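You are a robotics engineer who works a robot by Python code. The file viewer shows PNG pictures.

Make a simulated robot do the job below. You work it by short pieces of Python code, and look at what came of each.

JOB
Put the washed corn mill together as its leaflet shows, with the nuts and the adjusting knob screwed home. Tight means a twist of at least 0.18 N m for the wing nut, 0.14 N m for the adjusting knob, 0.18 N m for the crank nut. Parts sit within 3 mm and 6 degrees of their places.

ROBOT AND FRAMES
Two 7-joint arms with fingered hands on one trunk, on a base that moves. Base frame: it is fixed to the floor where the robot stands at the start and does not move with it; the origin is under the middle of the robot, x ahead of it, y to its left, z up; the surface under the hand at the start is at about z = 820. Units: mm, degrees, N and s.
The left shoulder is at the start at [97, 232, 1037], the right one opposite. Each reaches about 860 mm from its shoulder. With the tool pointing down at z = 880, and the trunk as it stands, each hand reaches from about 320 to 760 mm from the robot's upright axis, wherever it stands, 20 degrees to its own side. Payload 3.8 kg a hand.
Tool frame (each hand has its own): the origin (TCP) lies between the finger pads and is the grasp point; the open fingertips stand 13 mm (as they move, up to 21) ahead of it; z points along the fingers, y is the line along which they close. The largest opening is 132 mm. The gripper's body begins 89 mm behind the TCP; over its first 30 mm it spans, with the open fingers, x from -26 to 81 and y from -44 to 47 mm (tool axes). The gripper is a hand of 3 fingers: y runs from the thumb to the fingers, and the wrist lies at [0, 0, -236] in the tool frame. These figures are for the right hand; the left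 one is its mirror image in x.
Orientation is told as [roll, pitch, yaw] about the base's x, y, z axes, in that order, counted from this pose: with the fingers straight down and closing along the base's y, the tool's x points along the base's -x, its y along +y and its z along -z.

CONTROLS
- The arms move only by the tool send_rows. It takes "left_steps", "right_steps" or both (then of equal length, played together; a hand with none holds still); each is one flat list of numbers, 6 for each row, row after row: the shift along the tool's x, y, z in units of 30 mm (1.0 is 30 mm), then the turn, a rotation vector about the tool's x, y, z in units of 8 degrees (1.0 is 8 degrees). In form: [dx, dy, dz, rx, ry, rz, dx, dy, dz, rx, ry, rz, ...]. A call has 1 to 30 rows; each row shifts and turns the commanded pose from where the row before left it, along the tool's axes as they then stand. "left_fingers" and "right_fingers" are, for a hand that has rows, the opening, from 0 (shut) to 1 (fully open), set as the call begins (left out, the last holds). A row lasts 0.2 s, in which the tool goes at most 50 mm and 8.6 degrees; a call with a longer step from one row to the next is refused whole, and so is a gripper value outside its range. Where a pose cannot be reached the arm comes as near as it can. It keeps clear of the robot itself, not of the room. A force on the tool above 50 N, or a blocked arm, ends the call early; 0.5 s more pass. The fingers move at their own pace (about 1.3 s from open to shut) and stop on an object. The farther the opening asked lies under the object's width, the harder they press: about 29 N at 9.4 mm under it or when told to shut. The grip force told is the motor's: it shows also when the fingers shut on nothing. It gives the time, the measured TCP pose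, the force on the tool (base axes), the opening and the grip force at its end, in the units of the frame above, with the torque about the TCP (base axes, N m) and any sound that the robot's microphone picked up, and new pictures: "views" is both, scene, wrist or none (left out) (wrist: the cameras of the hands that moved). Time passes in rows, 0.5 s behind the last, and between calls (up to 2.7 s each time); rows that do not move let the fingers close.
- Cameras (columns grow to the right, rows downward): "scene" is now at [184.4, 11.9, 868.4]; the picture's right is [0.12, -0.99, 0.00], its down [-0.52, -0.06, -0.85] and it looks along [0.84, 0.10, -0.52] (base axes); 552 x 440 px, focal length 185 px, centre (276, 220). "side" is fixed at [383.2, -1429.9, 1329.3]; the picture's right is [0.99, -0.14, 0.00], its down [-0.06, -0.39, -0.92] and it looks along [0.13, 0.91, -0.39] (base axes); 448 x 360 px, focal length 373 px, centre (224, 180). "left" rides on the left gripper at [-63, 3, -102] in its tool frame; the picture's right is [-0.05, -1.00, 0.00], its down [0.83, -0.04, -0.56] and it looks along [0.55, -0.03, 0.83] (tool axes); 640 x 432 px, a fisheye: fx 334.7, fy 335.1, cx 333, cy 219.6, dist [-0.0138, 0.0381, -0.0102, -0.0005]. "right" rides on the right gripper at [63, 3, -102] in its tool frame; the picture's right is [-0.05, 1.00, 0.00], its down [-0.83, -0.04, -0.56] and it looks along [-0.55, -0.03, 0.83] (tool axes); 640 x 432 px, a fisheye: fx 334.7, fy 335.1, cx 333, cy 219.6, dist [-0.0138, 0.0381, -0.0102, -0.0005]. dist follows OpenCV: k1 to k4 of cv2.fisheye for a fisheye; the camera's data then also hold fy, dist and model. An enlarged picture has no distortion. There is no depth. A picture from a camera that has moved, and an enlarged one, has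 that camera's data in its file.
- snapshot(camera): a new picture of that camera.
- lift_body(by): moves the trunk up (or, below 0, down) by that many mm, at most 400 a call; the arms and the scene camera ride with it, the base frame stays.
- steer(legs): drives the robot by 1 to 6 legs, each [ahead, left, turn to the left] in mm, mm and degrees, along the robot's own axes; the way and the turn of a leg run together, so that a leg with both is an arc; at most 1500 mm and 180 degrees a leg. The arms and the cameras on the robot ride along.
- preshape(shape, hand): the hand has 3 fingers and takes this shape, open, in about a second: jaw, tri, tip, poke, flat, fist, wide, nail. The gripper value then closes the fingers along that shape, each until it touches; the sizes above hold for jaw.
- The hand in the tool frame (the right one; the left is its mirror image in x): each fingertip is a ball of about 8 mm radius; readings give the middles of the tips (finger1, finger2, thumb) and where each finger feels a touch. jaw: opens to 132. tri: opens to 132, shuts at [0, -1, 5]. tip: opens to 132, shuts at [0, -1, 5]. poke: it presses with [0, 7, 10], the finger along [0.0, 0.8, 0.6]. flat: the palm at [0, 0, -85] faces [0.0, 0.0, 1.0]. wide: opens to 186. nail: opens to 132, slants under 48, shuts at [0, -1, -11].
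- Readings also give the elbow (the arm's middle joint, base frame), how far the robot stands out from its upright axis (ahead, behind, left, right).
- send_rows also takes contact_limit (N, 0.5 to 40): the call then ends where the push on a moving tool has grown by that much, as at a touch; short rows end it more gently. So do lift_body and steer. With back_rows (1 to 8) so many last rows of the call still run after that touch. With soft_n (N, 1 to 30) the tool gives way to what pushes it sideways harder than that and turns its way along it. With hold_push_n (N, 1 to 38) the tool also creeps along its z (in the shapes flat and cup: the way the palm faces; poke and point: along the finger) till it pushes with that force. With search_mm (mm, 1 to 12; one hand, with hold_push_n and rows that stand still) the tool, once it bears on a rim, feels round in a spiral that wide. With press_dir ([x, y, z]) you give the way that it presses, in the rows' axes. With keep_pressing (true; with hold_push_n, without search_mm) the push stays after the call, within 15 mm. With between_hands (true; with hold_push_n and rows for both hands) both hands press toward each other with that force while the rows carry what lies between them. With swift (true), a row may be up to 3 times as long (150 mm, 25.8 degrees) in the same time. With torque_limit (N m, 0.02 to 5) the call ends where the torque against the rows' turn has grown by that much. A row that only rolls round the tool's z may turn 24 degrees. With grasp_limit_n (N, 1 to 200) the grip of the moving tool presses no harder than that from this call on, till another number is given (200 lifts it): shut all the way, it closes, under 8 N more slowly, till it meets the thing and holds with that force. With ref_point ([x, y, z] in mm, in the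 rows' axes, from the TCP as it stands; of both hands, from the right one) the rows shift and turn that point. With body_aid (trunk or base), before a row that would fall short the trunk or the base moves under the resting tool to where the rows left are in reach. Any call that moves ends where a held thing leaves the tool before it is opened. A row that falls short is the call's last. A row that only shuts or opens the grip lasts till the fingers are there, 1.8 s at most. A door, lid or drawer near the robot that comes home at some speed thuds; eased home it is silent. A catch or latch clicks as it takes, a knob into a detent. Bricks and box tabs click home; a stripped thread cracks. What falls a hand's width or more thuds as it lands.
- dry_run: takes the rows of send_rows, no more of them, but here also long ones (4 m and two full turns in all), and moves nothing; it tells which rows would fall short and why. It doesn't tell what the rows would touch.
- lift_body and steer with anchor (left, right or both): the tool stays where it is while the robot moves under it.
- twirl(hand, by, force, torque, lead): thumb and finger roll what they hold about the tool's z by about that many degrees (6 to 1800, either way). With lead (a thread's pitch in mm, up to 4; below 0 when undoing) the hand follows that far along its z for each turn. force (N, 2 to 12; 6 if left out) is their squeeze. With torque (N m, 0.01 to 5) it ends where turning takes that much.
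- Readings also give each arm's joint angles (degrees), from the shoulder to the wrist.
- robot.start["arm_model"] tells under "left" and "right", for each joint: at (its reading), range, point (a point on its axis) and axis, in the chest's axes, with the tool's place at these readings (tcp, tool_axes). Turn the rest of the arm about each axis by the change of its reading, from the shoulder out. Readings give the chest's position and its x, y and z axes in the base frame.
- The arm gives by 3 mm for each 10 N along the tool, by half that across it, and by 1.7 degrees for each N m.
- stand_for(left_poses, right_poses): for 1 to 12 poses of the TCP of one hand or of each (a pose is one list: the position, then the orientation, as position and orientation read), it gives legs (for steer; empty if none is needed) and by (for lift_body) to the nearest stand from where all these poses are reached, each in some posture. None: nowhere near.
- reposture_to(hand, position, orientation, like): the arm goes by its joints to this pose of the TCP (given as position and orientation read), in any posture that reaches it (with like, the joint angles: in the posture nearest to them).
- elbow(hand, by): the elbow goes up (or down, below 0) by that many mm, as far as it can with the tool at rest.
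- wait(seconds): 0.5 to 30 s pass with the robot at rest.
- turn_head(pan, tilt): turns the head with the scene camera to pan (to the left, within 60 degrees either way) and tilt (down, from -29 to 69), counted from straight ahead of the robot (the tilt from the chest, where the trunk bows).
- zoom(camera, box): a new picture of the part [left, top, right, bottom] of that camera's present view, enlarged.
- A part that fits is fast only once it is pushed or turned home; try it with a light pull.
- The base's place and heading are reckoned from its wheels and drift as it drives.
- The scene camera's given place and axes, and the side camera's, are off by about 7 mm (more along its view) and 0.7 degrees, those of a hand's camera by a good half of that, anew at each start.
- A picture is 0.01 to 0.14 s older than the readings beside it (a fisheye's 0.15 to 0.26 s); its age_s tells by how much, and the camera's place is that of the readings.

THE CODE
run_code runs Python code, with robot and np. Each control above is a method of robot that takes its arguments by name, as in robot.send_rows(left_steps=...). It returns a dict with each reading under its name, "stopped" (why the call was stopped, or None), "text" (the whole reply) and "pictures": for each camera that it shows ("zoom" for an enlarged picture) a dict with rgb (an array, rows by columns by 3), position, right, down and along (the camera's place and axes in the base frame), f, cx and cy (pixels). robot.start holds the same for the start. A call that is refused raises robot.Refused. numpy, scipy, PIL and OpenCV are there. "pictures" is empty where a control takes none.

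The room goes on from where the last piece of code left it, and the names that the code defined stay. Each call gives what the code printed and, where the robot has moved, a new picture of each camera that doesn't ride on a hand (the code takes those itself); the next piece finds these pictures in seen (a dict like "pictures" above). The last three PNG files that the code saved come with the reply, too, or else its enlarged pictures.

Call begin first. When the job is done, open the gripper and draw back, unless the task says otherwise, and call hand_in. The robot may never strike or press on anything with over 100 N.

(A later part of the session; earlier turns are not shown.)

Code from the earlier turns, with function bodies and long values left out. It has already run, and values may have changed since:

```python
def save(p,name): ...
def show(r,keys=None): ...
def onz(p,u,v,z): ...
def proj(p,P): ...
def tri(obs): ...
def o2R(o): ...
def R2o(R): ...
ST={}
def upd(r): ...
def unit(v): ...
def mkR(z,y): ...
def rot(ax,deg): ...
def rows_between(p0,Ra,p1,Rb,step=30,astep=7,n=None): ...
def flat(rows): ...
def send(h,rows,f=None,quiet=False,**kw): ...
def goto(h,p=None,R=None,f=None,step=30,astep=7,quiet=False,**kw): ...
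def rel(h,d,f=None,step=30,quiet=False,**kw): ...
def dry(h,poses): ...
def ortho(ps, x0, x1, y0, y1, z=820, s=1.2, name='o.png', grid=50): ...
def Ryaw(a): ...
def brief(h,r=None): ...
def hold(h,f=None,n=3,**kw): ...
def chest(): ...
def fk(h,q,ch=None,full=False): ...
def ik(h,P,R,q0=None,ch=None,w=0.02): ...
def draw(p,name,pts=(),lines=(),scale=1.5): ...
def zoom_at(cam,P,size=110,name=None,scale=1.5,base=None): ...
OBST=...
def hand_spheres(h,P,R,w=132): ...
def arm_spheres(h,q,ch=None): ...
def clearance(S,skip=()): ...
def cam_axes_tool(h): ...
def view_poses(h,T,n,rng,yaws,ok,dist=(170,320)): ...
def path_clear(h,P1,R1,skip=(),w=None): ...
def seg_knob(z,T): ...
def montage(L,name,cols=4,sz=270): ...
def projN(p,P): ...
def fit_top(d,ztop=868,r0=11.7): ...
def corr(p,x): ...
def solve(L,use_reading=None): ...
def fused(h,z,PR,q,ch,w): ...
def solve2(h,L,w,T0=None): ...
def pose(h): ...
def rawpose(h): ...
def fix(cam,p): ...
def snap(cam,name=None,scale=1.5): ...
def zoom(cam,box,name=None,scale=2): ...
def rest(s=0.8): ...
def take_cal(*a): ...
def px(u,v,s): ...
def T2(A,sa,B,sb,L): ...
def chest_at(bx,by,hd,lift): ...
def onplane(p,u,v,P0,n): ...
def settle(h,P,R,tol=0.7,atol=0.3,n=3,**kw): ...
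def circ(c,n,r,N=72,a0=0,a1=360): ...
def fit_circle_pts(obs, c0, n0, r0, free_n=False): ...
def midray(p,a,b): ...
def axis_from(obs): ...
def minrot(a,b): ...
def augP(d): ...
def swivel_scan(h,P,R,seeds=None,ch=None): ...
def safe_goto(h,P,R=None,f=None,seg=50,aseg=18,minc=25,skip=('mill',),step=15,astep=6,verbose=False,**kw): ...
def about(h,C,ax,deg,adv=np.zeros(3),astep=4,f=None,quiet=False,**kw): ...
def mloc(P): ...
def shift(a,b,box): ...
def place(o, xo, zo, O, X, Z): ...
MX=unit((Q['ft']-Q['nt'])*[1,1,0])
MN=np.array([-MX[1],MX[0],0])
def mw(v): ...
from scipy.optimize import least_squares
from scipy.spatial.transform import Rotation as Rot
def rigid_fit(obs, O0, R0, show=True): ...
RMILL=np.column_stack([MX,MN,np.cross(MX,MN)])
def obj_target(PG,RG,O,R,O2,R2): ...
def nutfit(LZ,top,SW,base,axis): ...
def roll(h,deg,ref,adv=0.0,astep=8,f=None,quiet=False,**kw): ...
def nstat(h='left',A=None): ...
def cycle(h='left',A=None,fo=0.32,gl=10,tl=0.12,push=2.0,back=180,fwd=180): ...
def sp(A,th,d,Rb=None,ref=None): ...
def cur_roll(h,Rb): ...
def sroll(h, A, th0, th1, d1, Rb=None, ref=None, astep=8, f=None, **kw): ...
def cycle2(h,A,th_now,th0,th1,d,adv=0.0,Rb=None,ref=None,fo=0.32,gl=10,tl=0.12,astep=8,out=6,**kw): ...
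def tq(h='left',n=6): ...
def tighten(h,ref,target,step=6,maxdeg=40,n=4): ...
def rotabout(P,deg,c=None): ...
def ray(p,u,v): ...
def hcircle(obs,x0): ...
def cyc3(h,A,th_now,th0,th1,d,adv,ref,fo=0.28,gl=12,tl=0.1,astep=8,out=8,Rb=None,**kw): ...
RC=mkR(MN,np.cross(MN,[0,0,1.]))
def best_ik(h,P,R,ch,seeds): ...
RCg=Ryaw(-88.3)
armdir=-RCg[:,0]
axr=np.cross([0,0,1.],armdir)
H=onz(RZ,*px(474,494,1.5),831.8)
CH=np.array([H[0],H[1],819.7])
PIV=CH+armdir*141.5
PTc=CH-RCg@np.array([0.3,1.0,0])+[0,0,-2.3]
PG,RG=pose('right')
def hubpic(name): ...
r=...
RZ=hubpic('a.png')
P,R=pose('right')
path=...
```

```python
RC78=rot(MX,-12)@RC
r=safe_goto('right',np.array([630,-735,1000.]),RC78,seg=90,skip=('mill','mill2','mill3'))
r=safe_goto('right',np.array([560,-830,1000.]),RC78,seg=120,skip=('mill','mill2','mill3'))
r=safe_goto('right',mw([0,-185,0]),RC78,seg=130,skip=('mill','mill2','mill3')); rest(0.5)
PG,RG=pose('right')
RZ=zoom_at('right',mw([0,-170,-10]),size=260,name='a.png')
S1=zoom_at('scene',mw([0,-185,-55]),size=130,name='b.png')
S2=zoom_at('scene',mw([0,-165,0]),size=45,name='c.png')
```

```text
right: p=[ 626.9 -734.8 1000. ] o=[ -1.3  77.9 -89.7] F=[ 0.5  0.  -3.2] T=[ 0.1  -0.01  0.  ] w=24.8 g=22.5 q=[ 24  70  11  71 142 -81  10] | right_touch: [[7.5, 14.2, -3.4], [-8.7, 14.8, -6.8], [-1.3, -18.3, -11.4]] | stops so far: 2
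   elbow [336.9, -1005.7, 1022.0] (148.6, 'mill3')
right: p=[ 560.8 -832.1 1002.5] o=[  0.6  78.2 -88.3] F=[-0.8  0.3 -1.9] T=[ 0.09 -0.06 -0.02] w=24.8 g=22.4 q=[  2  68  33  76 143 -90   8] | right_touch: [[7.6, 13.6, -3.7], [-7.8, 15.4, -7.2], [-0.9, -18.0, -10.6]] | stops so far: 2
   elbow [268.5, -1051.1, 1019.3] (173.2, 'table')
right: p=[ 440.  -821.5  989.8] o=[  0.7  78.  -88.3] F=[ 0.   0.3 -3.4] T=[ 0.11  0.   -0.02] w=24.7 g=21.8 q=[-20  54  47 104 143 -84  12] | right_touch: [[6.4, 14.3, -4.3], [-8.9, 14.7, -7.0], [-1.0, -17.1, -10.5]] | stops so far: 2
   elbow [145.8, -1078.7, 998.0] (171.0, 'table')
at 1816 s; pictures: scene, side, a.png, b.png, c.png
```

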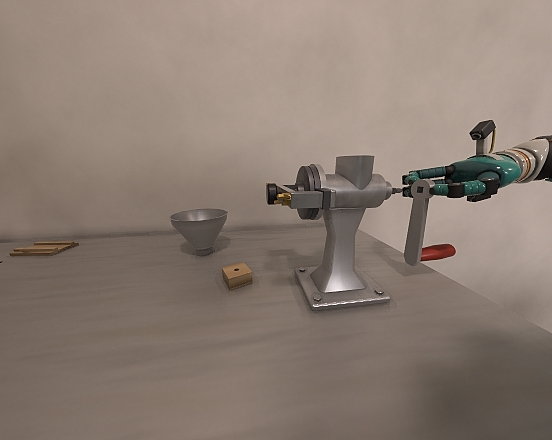

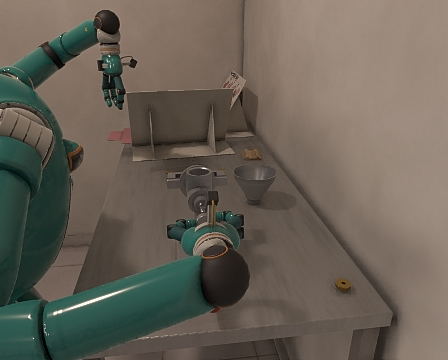

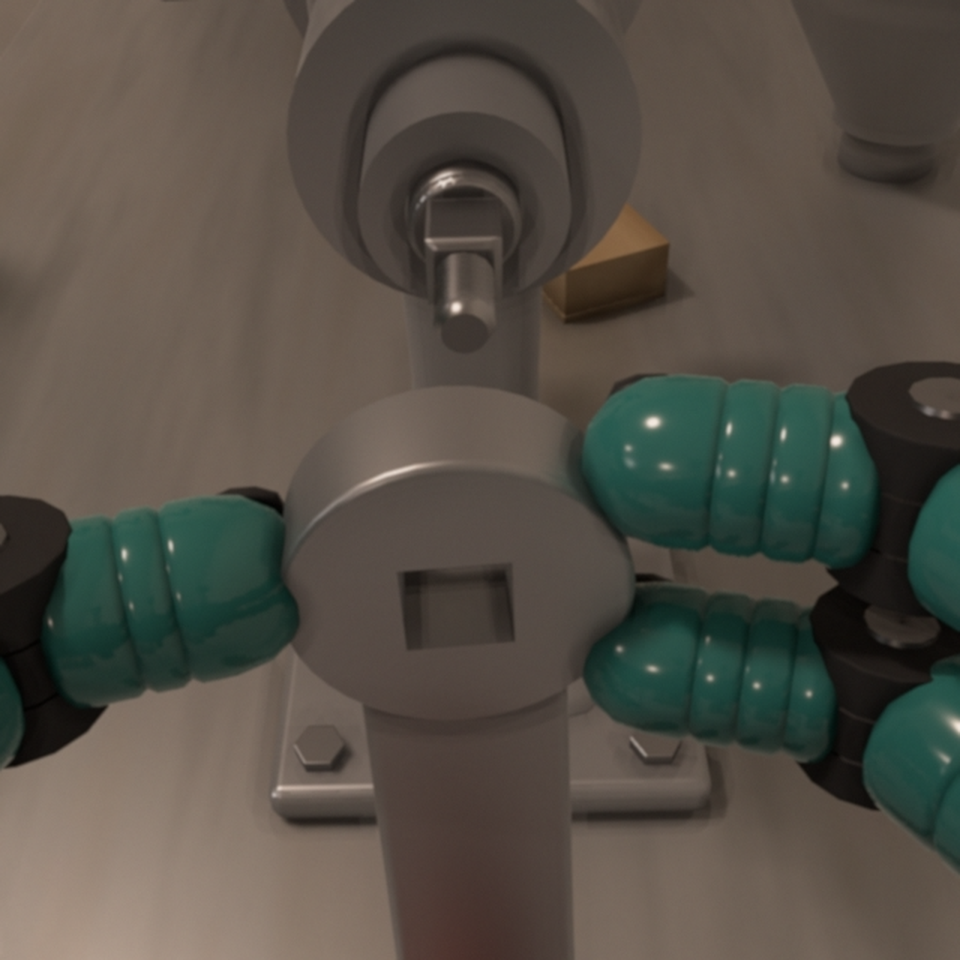

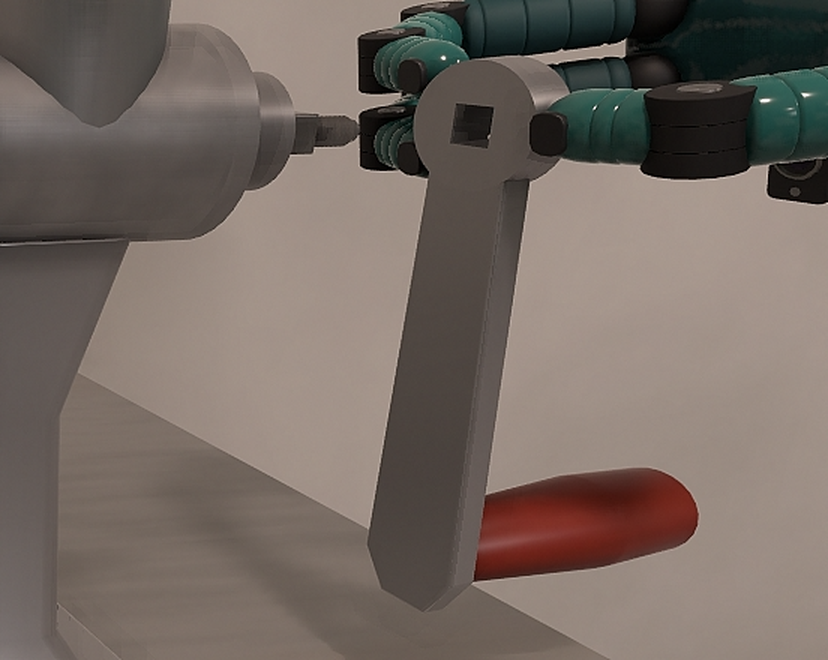

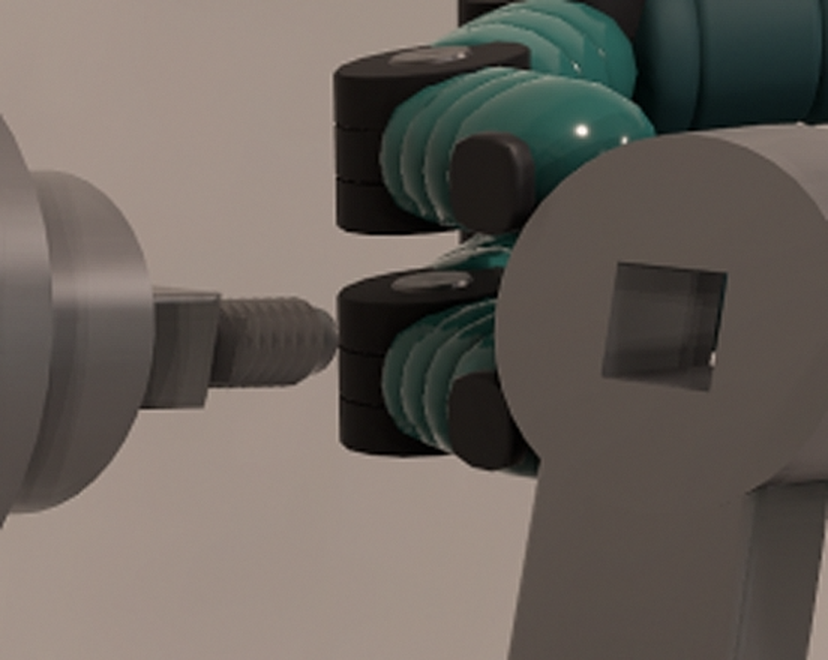

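```python
a=5.15
obs=[(S2,1.5,(a,0,a),(618,262)),(S2,1.5,(-a,0,a),(728,272)),(S2,1.5,(-a,0,-a),(711,392)),(S2,1.5,(a,0,-a),(602,376)),
(RZ,1.5,(-a,-12,a),(398,571)),(RZ,1.5,(a,-12,a),(513,562)),(RZ,1.5,(a,-12,-a),(515,641)),(RZ,1.5,(-a,-12,-a),(406,650)),
(S1,1.5,(13,0,-125),(368,544)),(S1,1.5,(-13,0,-125),(455,562)),(S1,1.5,(0,0,-139),(423,611))]
OC,RCr=rigid_fit(obs,mw([0,-185,0]),RMILL); print('crank',OC,mloc(OC))
T2(RZ,1.5,S2,1.5,{'tip':((465,333),(333,343)),'sq -x top':((426,238),(220,294))})
c1=onplane(RZ,*px(426,238,1.5),mw([0,-143,0]),MN); c2=onplane(RZ,*px(501,238,1.5),mw([0,-143,0]),MN); print(c1,c2,np.degrees(np.arctan2(c2[2]-c1[2],c2[0]-c1[0])))
c3=onplane(S2,*px(205,407,1.5),mw([0,-143,0]),MN); c4=onplane(S2,*px(220,294,1.5),mw([0,-143,0]),MN); print(c3,c4)
for uv in [(360,215),(570,205),(466,113)]: print('bush',mloc(onplane(RZ,*px(*uv,1.5),mw([0,-131,0]),MN)))
# arm edges seen by the hand camera
for uv in [(364,706),(568,692),(397,958),(574,958)]:
    W=onplane(RZ,*px(*uv,1.5),OC+RCr@[0,-8,0],RCr[:,1]); print((RCr.T@(W-OC)).round(1))
```

```text
rms mm 1.94 max 6.16 rotvec deg [-4.61  0.24  7.64]
crank [ 438.33 -822.79  990.57] [  -3.4 -187.2    1.1]
tip [ 439.94 -790.52  990.21] [1.23, 1.23]
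sq -x top [ 435.4  -775.32  994.95] [0.77, 0.77]
[ 435.98 -778.66  997.71] [ 445.43 -778.49  997.17] -3.271012827715737
[ 438.12 -778.62  984.12] [ 438.51 -778.61  994.  ]
bush [ -14.2 -131.     5.1]
bush [  14.3 -131.     5. ]
bush [   0.8 -131.    18.5]
[-10.8  -8.  -17. ]
[ 11.6  -8.  -19.5]
[-11.6  -8.  -70. ]
[ 13.6  -8.  -77.8]
at 1816 s; pictures: none, as the robot has not moved
```

```python
def crank_fit(pts,edges,O0,R0):
    # edges: (pic,scale,side,N,(u,v))
    def res(x):
        R=Rot.from_rotvec(x[3:6]/100).as_matrix()@R0; O=O0+x[:3]; out=[]
        for pic,s,m,uv in pts:
            W=O+R@np.array(m,float); q=np.array(proj(pic,W)).ravel()[:2]; d=np.linalg.norm(W-np.array(pic['position']))
            out+=list((q-np.array(px(uv[0],uv[1],s)))*d/pic['f'])
        for pic,s,side,N,uv in edges:
            A=O+R@np.array([side*10.75,N,-14]); B=O+R@np.array([side*13.2,N,-117]); o,d=ray(pic,*px(*uv,s))
            n=np.cross(B-A,d); out.append((A-o)@n/np.linalg.norm(n))
        return np.array(out)
    s=least_squares(res,np.zeros(6)); print('res',np.round(s.fun,1),'rot',np.degrees(s.x[3:]/100))
    return O0+s.x[:3],Rot.from_rotvec(s.x[3:]/100).as_matrix()@R0
edges=[(S1,1.5,1,0,(428,178)),(S1,1.5,1,0,(368,544)),(S1,1.5,-1,0,(504,182)),(S1,1.5,-1,0,(455,562)),(RZ,1.5,-1,-8,(364,706)),(RZ,1.5,-1,-8,(397,958)),(RZ,1.5,1,-8,(568,692)),(RZ,1.5,1,-8,(574,958))]
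OC,RCr=crank_fit(obs[:8],edges,mw([0,-185,0]),RMILL); print(OC,mloc(OC))
for uv in [(368,544),(455,562),(423,611)]:
    W=onplane(S1,*px(*uv,1.5),OC,RCr[:,1]); print((RCr.T@(W-OC)).round(1))
print('in tool',RG.T@(OC-PG), np.degrees(Rot.from_matrix(RCr@(RG@RC.T@RMILL).T).as_rotvec()))
```

```text
res [-0.1 -0.1 -0.1  0.1 -0.1 -0.3 -0.  -0.2  0.   0.4 -0.3  0.2 -0.2 -0.   0.2  0.2 -0.5  0.1  0.1  0.1  0.   0.4 -0.5 -0.1] rot [-4.5  -0.81  4.32]
[ 438.59 -823.05  990.4 ] [  -3.2 -187.4    0.9]
[  13.6    0.  -127.9]
[ -13.2    0.  -120.1]
[  -6.2   -0.  -139.6]
in tool [-0.09 -1.26 -2.74] [ 7.74 -0.12  4.74]
at 1816 s; pictures: none, as the robot has not moved
```

```python
STIP=np.array([440.1,-790.5,990.0])
RT_=rot(MN,2.8)@RMILL
Pt,Rt=obj_target(PG,RG,OC,RCr,STIP-MN*4,RT_); print(Pt,R2o(Rt))
r=goto('right',Pt-MN*12,Rt,step=6,astep=2.5)
r=goto('right',Pt,Rt,step=3,contact_limit=3); settle('right',Pt,Rt,tol=0.5); rest(0.5)
PG,RG=pose('right'); print(PG-Pt)
RZ=zoom_at('right',STIP+[0,-5,-10],size=260,name='a.png')
S1=zoom_at('scene',STIP+[0,0,-55],size=130,name='b.png')
S2=zoom_at('scene',STIP,size=45,name='c.png')
```

```text
[ 441.58 -791.86  989.62] [ -24.85   81.19 -118.23]
right: p=[ 442.3 -803.3  989.5] o=[ -24.9   81.2 -118.3] F=[-0.3  0.1 -2.4] T=[ 0.07 -0.02 -0.02] w=24.7 g=21.7 q=[-20  51  45 107 144 -77  15] | right_touch: [[7.1, 14.7, -4.1], [-7.8, 15.5, -6.4], [-1.7, -17.0, -10.1]] | stops so far: 2
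right: p=[ 442.8 -792.5  988.7] o=[ -24.6   81.2 -118. ] F=[-0.4  0.2 -2.1] T=[ 0.06 -0.02  0.  ] w=24.7 g=22.1 q=[-20  51  44 109 143 -75  16] | right_touch: [[6.5, 14.4, -4.3], [-8.9, 14.8, -6.3], [-1.7, -17.4, -10.1]] | stops so far: 2
err [-0.19 -0.3   0.24] [-0.2  -0.04 -0.04]
[-0.16 -0.33  0.24]
at 1820 s; pictures: scene, side, a.png, b.png, c.png
```

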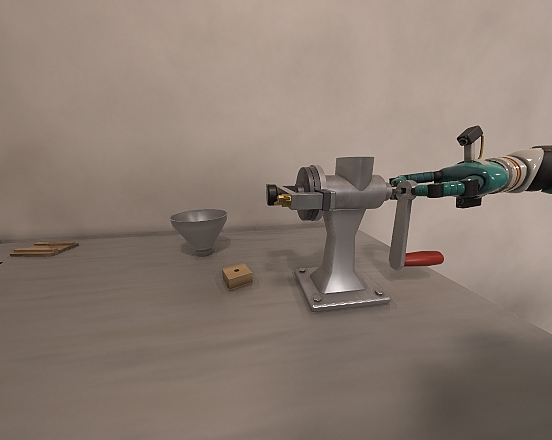

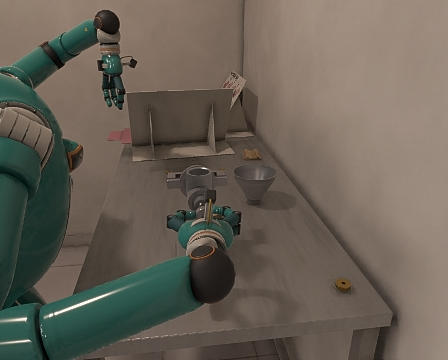

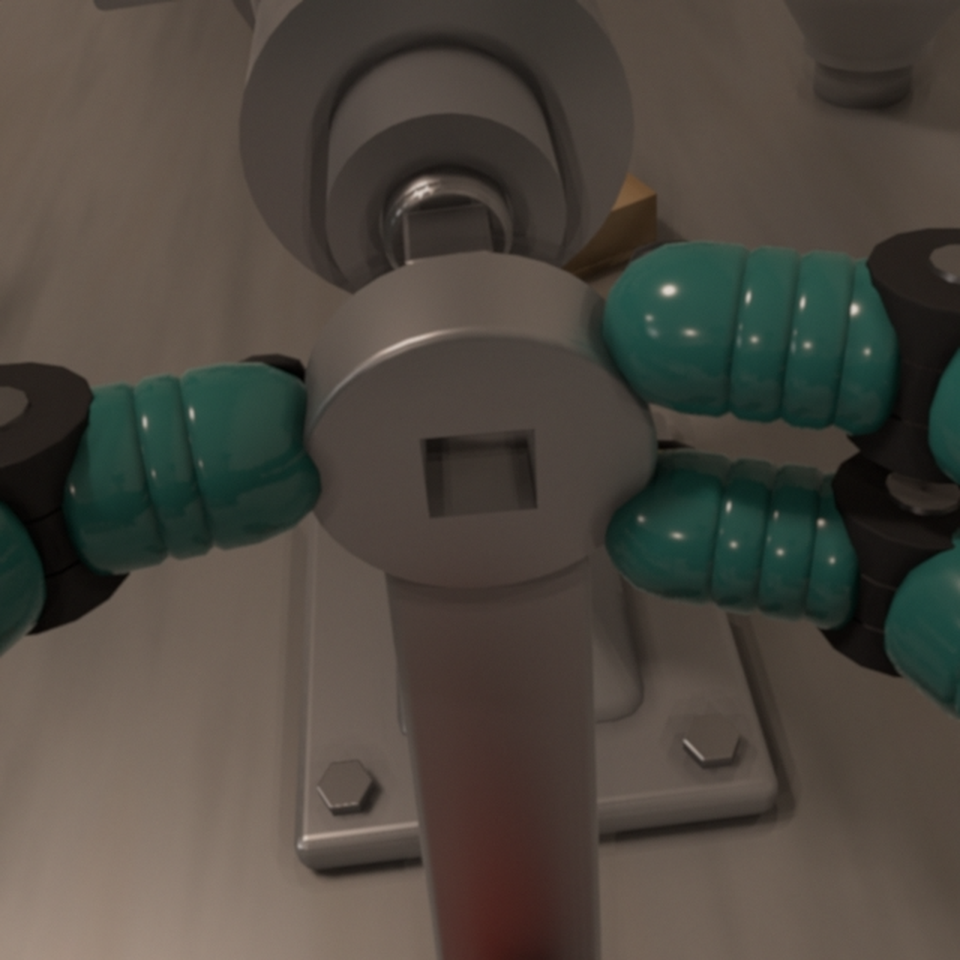

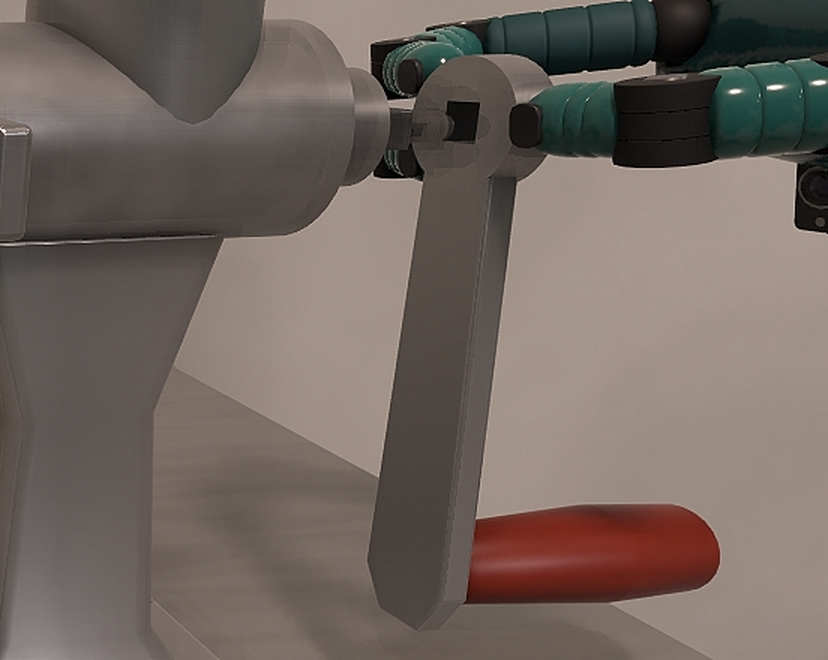

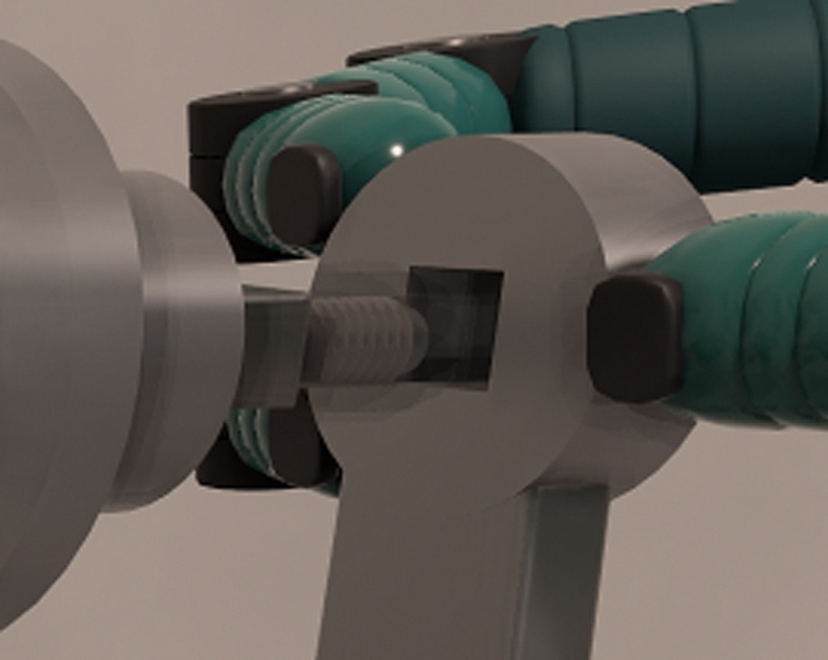

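```python
obs=[(S2,1.5,(a,0,a),(409,266)),(S2,1.5,(-a,0,a),(504,271)),(S2,1.5,(-a,0,-a),(489,391)),
(RZ,1.5,(-a,-12,a),(419,438)),(RZ,1.5,(a,-12,a),(535,429)),(RZ,1.5,(a,-12,-a),(538,508)),(RZ,1.5,(-a,-12,-a),(429,517))]
edges=[(S1,1.5,1,0,(424,178)),(S1,1.5,1,0,(368,560)),(S1,1.5,-1,0,(491,180)),(S1,1.5,-1,0,(445,592)),(RZ,1.5,-1,-8,(386,575)),(RZ,1.5,-1,-8,(440,958)),(RZ,1.5,1,-8,(591,560)),(RZ,1.5,1,-8,(602,958))]
OC,RCr=crank_fit(obs,edges,STIP,RMILL); print(OC,RMILL.T@(OC-STIP))
E=onz(RZ,*px(448.5,257.5,1.5),994.85); E0=onz(RZ,*px(445.5,208,1.5),994.85); print('square end',E,RMILL.T@(E-STIP),'root',RMILL.T@(E0-STIP))
Hf=onplane(RZ,*px(481,473,1.5),OC+RCr@[0,-12,0],RCr[:,1]); print('hole front',RMILL.T@(Hf-STIP))
print('thread z',onplane(S2,*px(380,339,1.5),STIP,MX))
```

```text
res [ 0.3  0.1  0.2  0.1  0.1 -0.1  0.3  0.2 -0.2 -0.1 -0.2 -0.2  0.3 -0.  -0.4  0.4 -0.3 -0.3  0.2  0.2 -0.4 -0.1] rot [-0.68  2.75 -0.17]
[ 440.34 -794.54  990.4 ] [ 0.17 -4.05  0.4 ]
square end [ 439.55 -775.87  994.85] [-0.29 14.64  4.85] root [ 0.09 25.21  4.85]
hole front [  0.13 -16.05   0.65]
thread z [ 440.05 -787.53  989.59]
at 1820 s; pictures: none, as the robot has not moved
```

```python
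r=rel('right',[-0.3,0,-0.7]); rest(0.5); P0=pose('right')[0]; print(P0-PG)
r=rel('right',MN*16,step=2,contact_limit=3); rest(0.5); print(ST['right_mean force'],RMILL.T@(pose('right')[0]-PG))
S2=zoom_at('scene',STIP+MN*10,size=45,name='b.png')
r=rel('right',MN*16,step=1,contact_limit=4); rest(0.5); print(ST['right_mean force'],RMILL.T@(pose('right')[0]-PG))
S2=zoom_at('scene',STIP+MN*10,size=45,name='c.png')
RZ=zoom_at('right',STIP+[0,10,-5],size=260,name='a.png')
```

```text
right: p=[ 443.4 -790.3  988.8] o=[ -24.1   81.  -117.5] F=[ 0.6 -0.1 -2.7] T=[ 0.04 -0.01 -0.02] w=24.7 g=22.0 q=[-20  51  44 110 143 -75  16] | right_touch: [[6.7, 14.4, -3.7], [-8.5, 14.8, -7.1], [0.0, -16.6, -10.0]] | stops so far: 2
[ 0.69  1.28 -0.94]
right: p=[ 440.5 -774.1  989.4] o=[ -24.2   81.  -117.7] F=[-0.1 -0.1 -1.5] T=[ 0.12  0.   -0.01] w=24.7 g=22.1 q=[-19  51  43 112 142 -72  17] | right_touch: [[6.5, 15.2, -3.9], [-8.0, 15.3, -6.8], [-0.8, -16.7, -10.3]] | stops so far: 2
[0.07, -0.06, -2.55] [-0.63 17.31 -0.8 ]
right: p=[ 439.9 -766.8  989. ] o=[ -23.8   81.  -117.3] F=[1.5 0.4 0. ] T=[ 0.09 -0.01  0.01] w=24.6 g=21.8 q=[-19  51  42 113 141 -71  18] | right_touch: [[7.2, 14.8, -3.8], [-8.4, 15.0, -7.4], [-1.0, -16.7, -10.6]] | stops so far: 2 | stopped in row 11 (right hand): the force on the tool changed by as much as was asked; the commanded pose now lies on the row's line, as far along as the tool got
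[1.5, 0.05, 0.62] [-1.18 26.12 -0.93]
at 1827 s; pictures: scene, side, b.png, c.png, a.png
```

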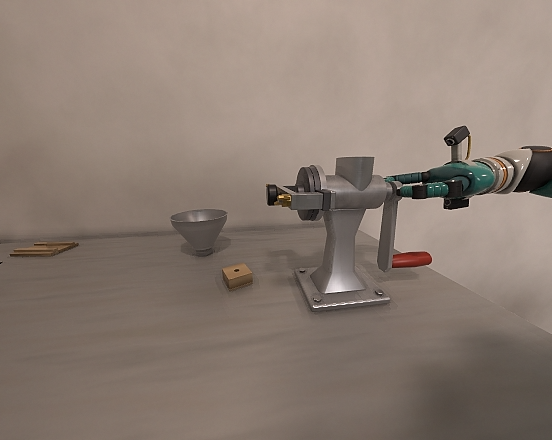

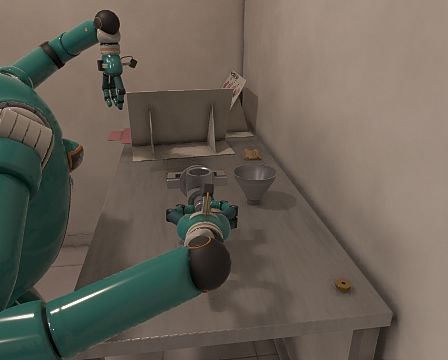

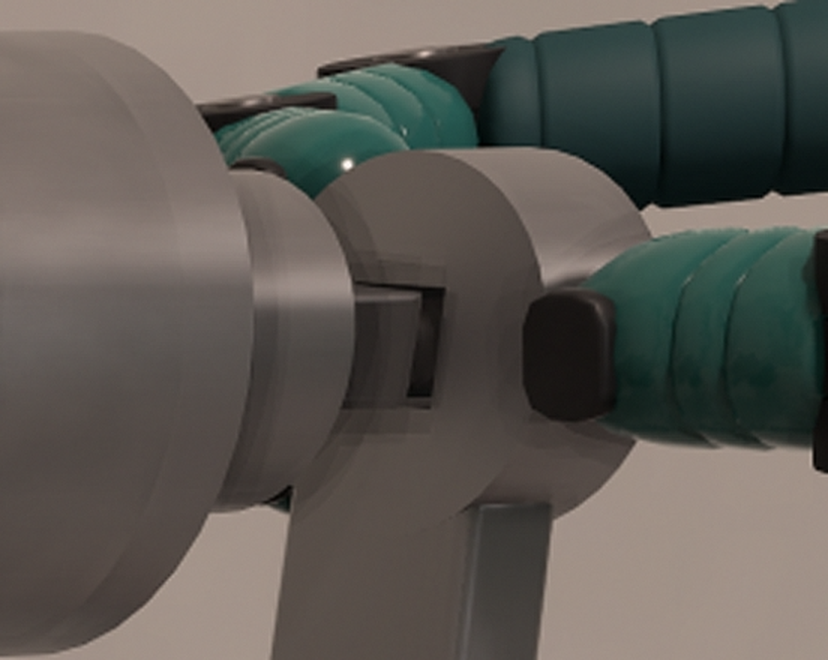

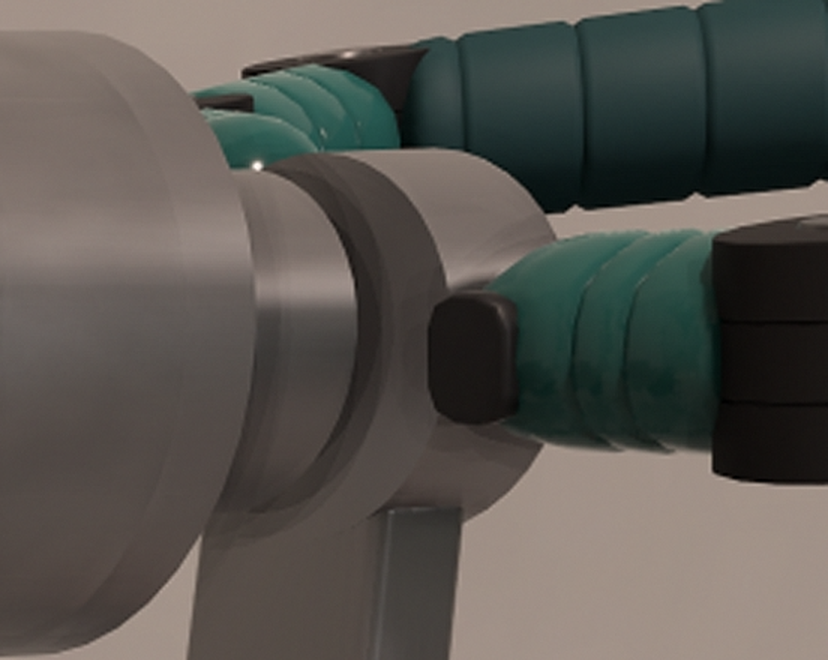

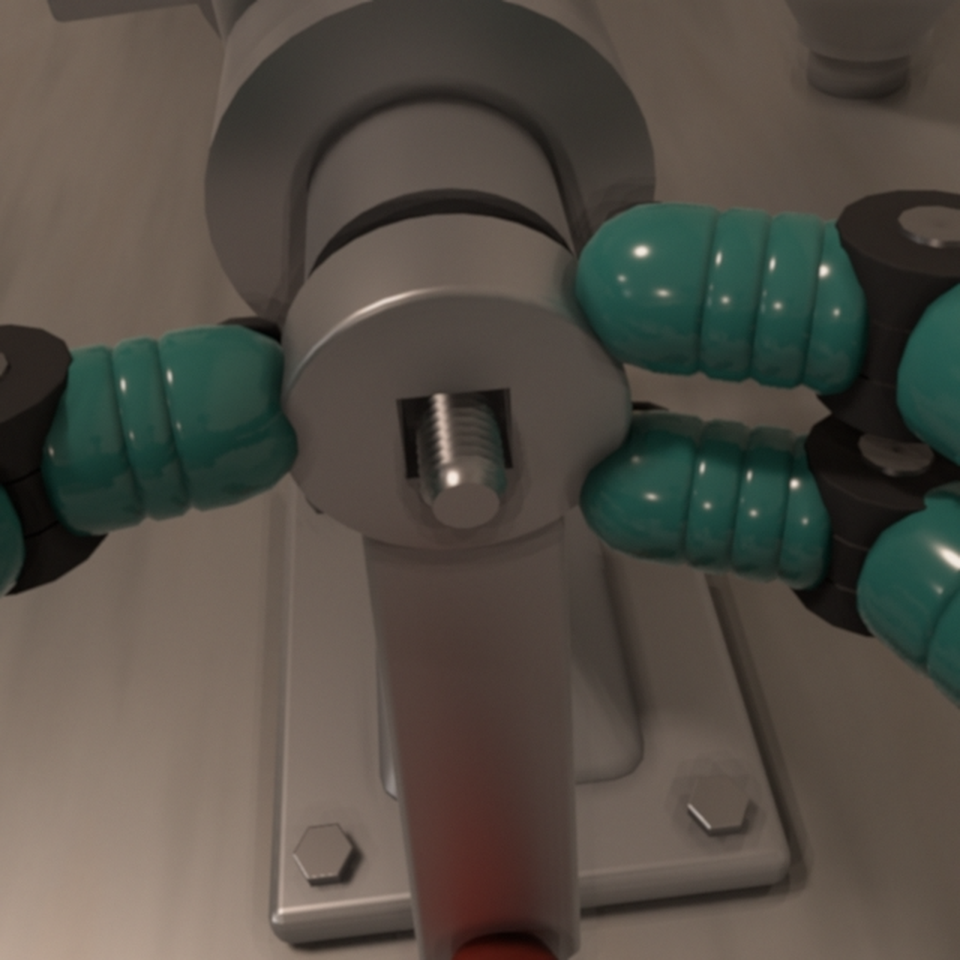

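```python
r=rel('right',[0.3,0,0.4])
r=rel('right',MN*8,step=0.8,contact_limit=8); rest(0.5); print(ST['right_mean force'],RMILL.T@(pose('right')[0]-PG))
P,R=pose('right')
r=hold('right',n=6,hold_push_n=6,press_dir=[float(x) for x in R.T@MN]); rest(0.5); print(ST['right_mean force'],RMILL.T@(pose('right')[0]-PG))
S2=zoom_at('scene',STIP+MN*10,size=45,name='c.png')
RZ=zoom_at('right',STIP+[0,10,-5],size=260,name='a.png')
```

```text
right: p=[ 439.9 -766.8  989. ] o=[ -23.9   81.  -117.4] F=[ 1.   0.1 -0.1] T=[ 0.06 -0.04  0.02] w=24.6 g=21.2 q=[-19  51  42 113 141 -71  18] | right_touch: [[7.0, 13.5, -4.0], [-7.4, 14.9, -7.0], [-0.7, -16.9, -11.0]] | stops so far: 2
right: p=[ 440.6 -760.3  988.5] o=[ -24.1   81.1 -117.7] F=[ 1.3 -4.3  0.8] T=[ 0.07  0.01 -0.03] w=24.6 g=21.4 q=[-18  51  41 114 140 -70  18] | right_touch: [[7.1, 14.4, -4.0], [-8.5, 14.2, -7.7], [-1.1, -16.7, -10.4]] | stops so far: 2
[0.93, -5.39, -0.08] [-0.48 31.51 -0.79]
right: p=[ 440.7 -760.2  988.5] o=[ -24.1   81.1 -117.7] F=[ 0.2 -6.4  0.2] T=[ 0.08 -0.01  0.  ] w=24.8 g=22.1 q=[-18  51  41 114 140 -70  18] | right_touch: [[7.3, 14.1, -4.0], [-8.5, 15.0, -7.9], [-0.7, -16.7, -10.9]] | stops so far: 2
[0.68, -6.46, -0.25] [-0.68 31.69 -1.12]
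at 1832 s; pictures: scene, side, c.png, a.png
```

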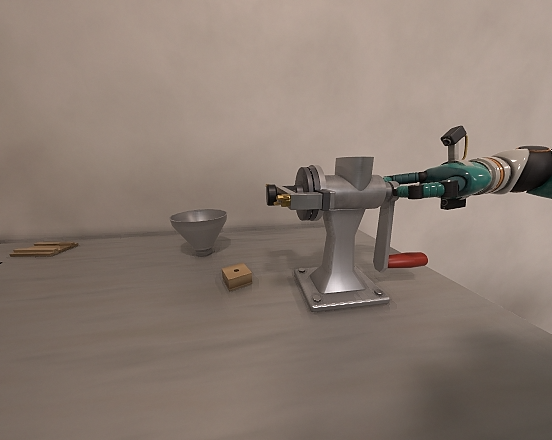

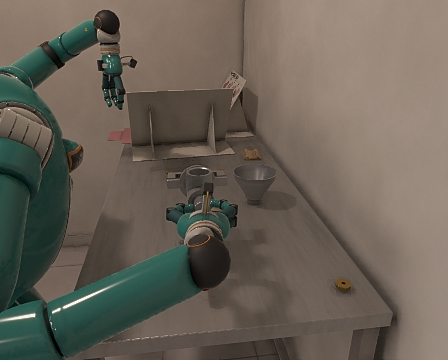

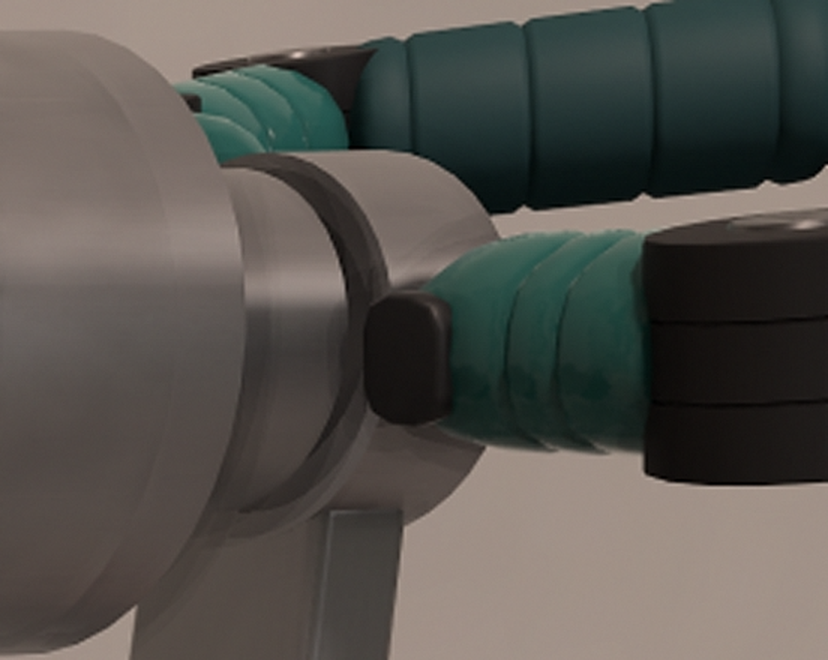

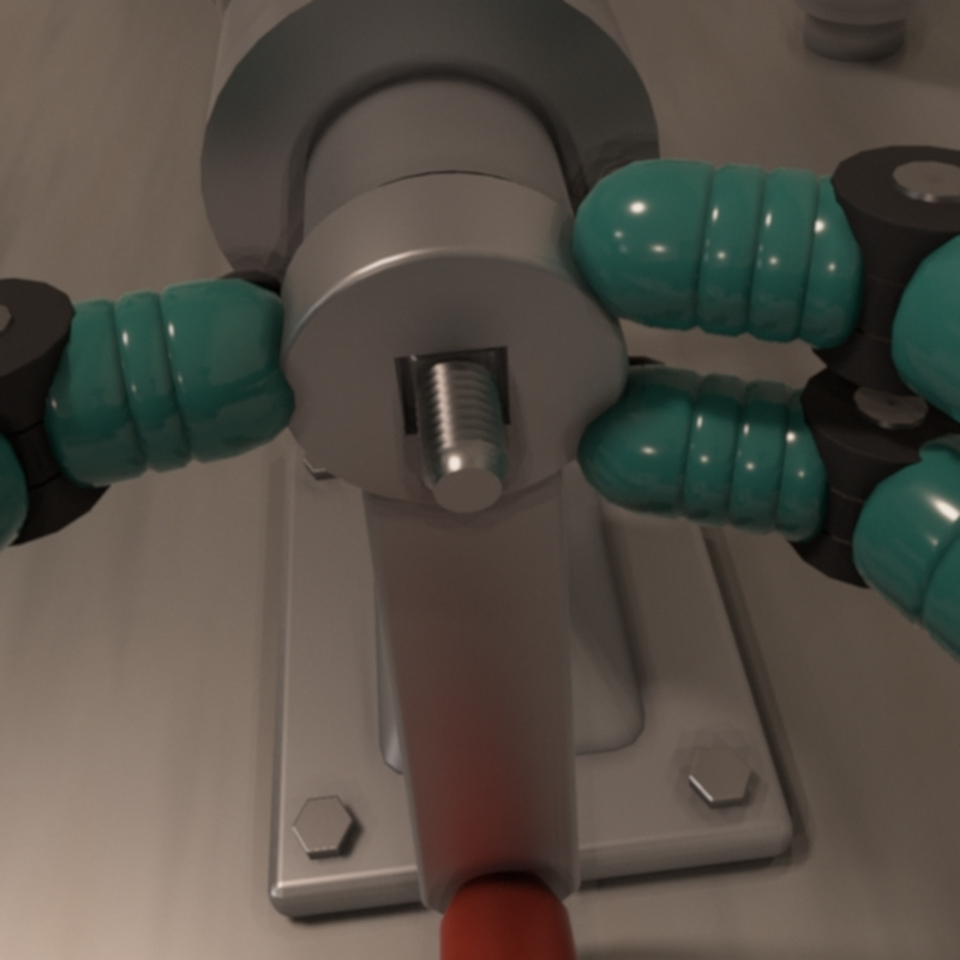

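```python
r=rel('right',-MN*1.0); r=hold('right',f=0.33,n=6)
r=rel('right',-MN*24,step=4,contact_limit=4); rest()
r=goto('right',mw([0,-215,5]),RC,step=10); rest()
S1=zoom_at('scene',STIP+[0,15,-55],size=130,name='b.png')
RZ=zoom_at('right',STIP+[0,10,-15],size=200,name='a.png')
```

```text
right: p=[ 440.6 -760.4  988.5] o=[ -24.1   81.1 -117.6] F=[ 1.8 -4.4 -1.4] T=[ 0.09 -0.04  0.01] w=24.8 g=21.8 q=[-18  51  41 114 140 -70  18] | right_touch: [[7.2, 13.1, -4.0], [-8.5, 14.7, -8.0], [-0.7, -17.2, -10.7]] | stops so far: 2
right: p=[ 440.9 -759.9  988.7] o=[ -23.8   80.8 -117.4] F=[-0.1 -0.2  0.7] T=[0.02 0.02 0.01] w=42.5 g=0.0 q=[-18  51  41 114 140 -70  19] | stops so far: 2
right: p=[ 439.3 -783.4  987.9] o=[ -23.8   80.8 -117.3] F=[0.3 0.3 0.2] T=[-0.01  0.    0.  ] w=42.5 g=0.0 q=[-20  50  44 111 142 -74  17] | stops so far: 2
right: p=[ 442.2 -849.9  995.2] o=[-166.1   89.4  104.7] F=[ 1.3 -0.6  0.9] T=[0.01 0.02 0.01] w=42.5 g=0.1 q=[-15  49  46  94 149 -91   8] | stops so far: 2
at 1840 s; pictures: scene, side, b.png, a.png
```

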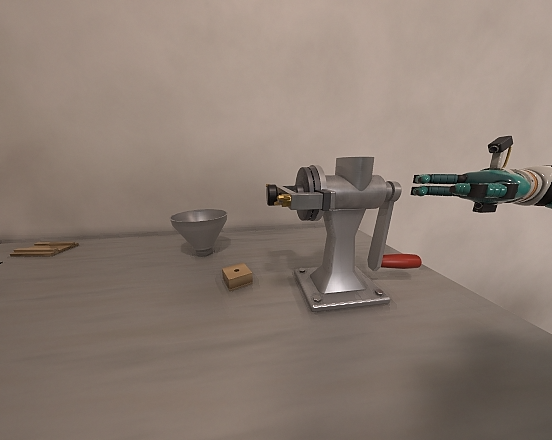

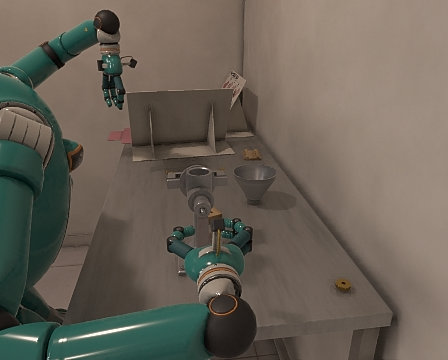

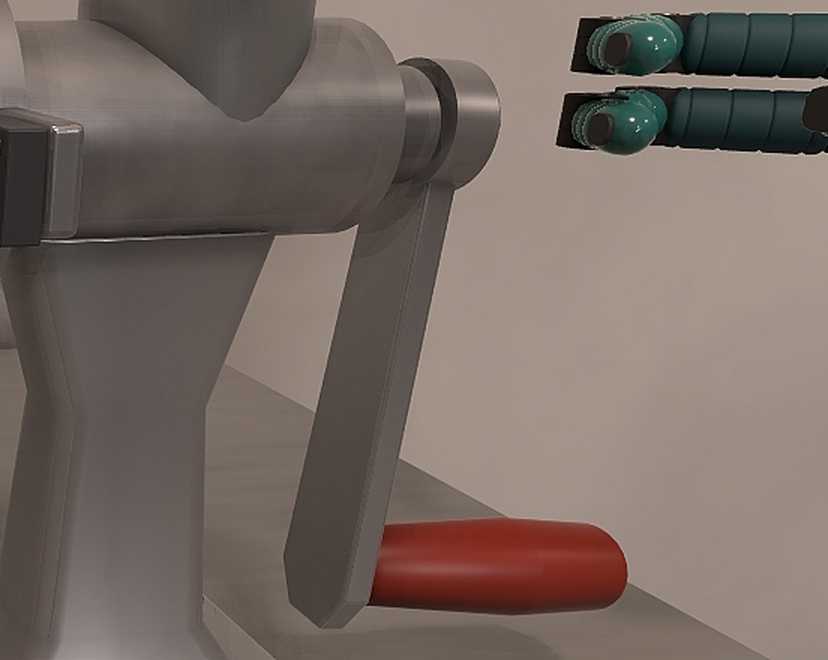

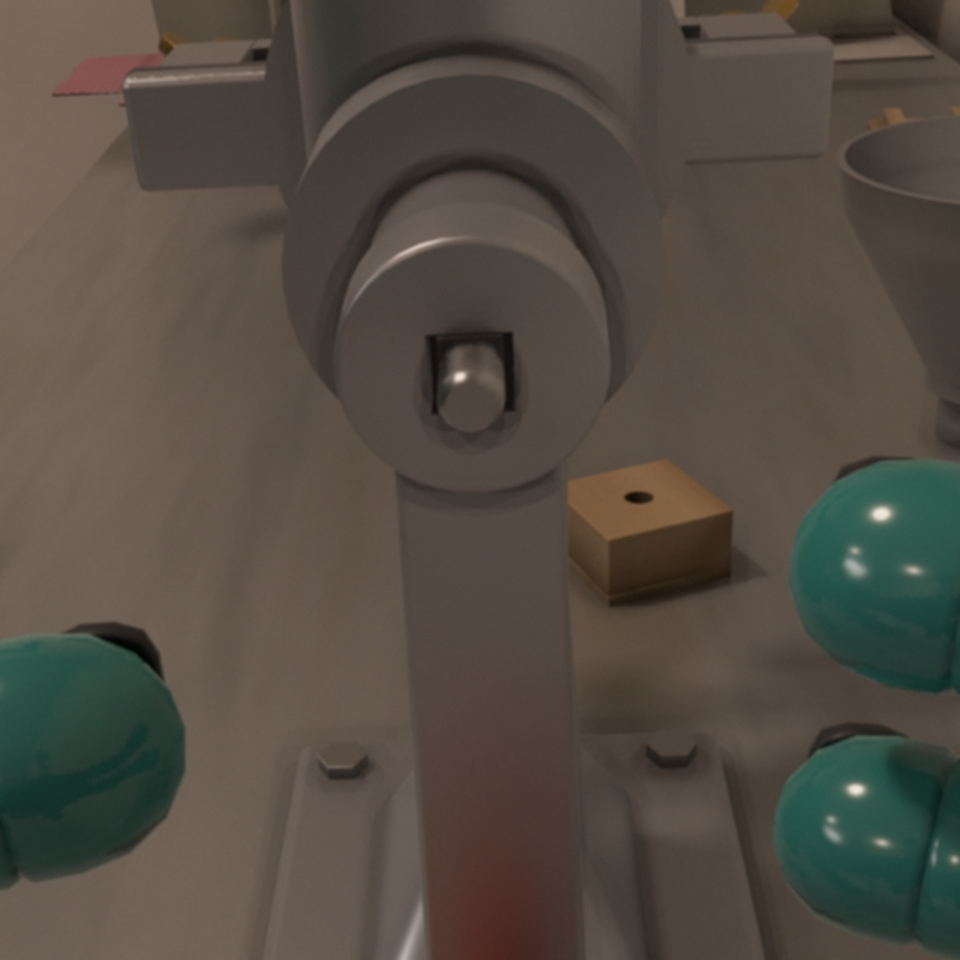

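```python
OBST['crank']=([420,-865,845],[460,-755,1010])
r=rel('right',[20,-30,20],step=15)
r=robot.preshape(shape='jaw',hand='right'); upd(r)
CN=np.array([722,-840.3,835.5])
path=[(np.array([560,-880,1030.]),rot([1,0,0],-30)@RC),(np.array([640,-860,1000.]),Ryaw(-70)),(np.array([700,-840,920.]),Ryaw(-20)),(CN+[0,0,0],Ryaw(-10))]
dry('right',path)
r=safe_goto('right',*path[0],f=0.34,seg=60,verbose=True)
r=safe_goto('right',*path[1],seg=60,verbose=True)
r=safe_goto('right',CN+[0,0,45],Ryaw(-10),seg=60,verbose=True); rest()
RZ=zoom_at('right',CN,size=160,name='a.png')
S=zoom_at('side',CN,size=40,name='c.png',scale=2)
```

```text
right: p=[ 463.5 -880.2 1014.1] o=[-155.5   89.6  115.3] F=[ 0.6 -0.3  0.9] T=[0. 0. 0.] w=42.5 g=0.1 q=[-13  54  47  86 152 -96   8] | stops so far: 2
every row is in reach
right fingertips at the last pose, as now bent (base frame): [[722.0, -765.0, 831.0], [746.0, -768.0, 831.0], [709.0, -911.0, 831.0]]
[-11.  67.  46.  80. 144. -95.  11.] [225.3, -1072.4, 1036.3] (191.4, 'crank') 1.1
[ -6.  80.  39.  73. 137. -95.  11.] [272.9, -1065.6, 1093.4] (191.1, 'crank') 1.5
right: p=[ 560.2 -879.  1031.5] o=[ -0.7  60.  -89.5] F=[-0.8  0.1 -0.1] T=[ 0.01  0.   -0.01] w=44.8 g=0.1 q=[ -6  80  39  73 137 -95  11] | stops so far: 2
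   elbow [272.9, -1065.6, 1093.4] (191.1, 'crank')
[ -1.  89.  30.  72. 131. -94.   8.] [297.9, -1057.0, 1139.2] (191.8, 'crank') 1.1
[  9.  99.  12.  73. 127. -91.   5.] [318.7, -1037.1, 1185.8] (195.9, 'crank') 0.6
[ 39.  98. -12.  76. 110. -96.  10.] [348.9, -1014.1, 1183.3] (177.9, 'crank') 0.9
[  55.   91.  -21.   79.   91. -104.   12.] [376.5, -987.5, 1164.7] (144.9, 'crank') 1.2
right: p=[ 639.2 -859.8  998.6] o=[ -0.1   0.1 -69.8] F=[-0.6  1.  -0.6] T=[ 0.03 -0.04  0.01] w=44.8 g=0.1 q=[  55   91  -21   79   91 -104   12] | stops so far: 2
   elbow [376.5, -987.5, 1164.7] (144.9, 'crank')
[  57.   86.  -24.   74.   86. -102.   -5.] [391.2, -973.7, 1144.4] (118.7, 'crank') 1.7
[  59.   82.  -27.   68.   82. -100.  -23.] [404.1, -956.6, 1126.2] (92.7, 'crank') 1.3
[ 62.  77. -30.  61.  78. -98. -42.] [416.1, -934.3, 1116.2] (67.3, 'crank') 1.4
[ 66.  71. -33.  51.  75. -94. -62.] [432.2, -908.5, 1099.8] (43.2, 'crank') 1.5
right: p=[ 722.3 -841.3  879.8] o=[ -0.1  -0.2 -10. ] F=[ 0.5  0.6 -0.9] T=[ 0.04 -0.03  0.  ] w=44.8 g=0.1 q=[ 66  71 -33  51  75 -94 -62] | stops so far: 2
   elbow [432.2, -908.5, 1099.8] (43.2, 'crank')
at 1856 s; pictures: scene, side, a.png, c.png
```

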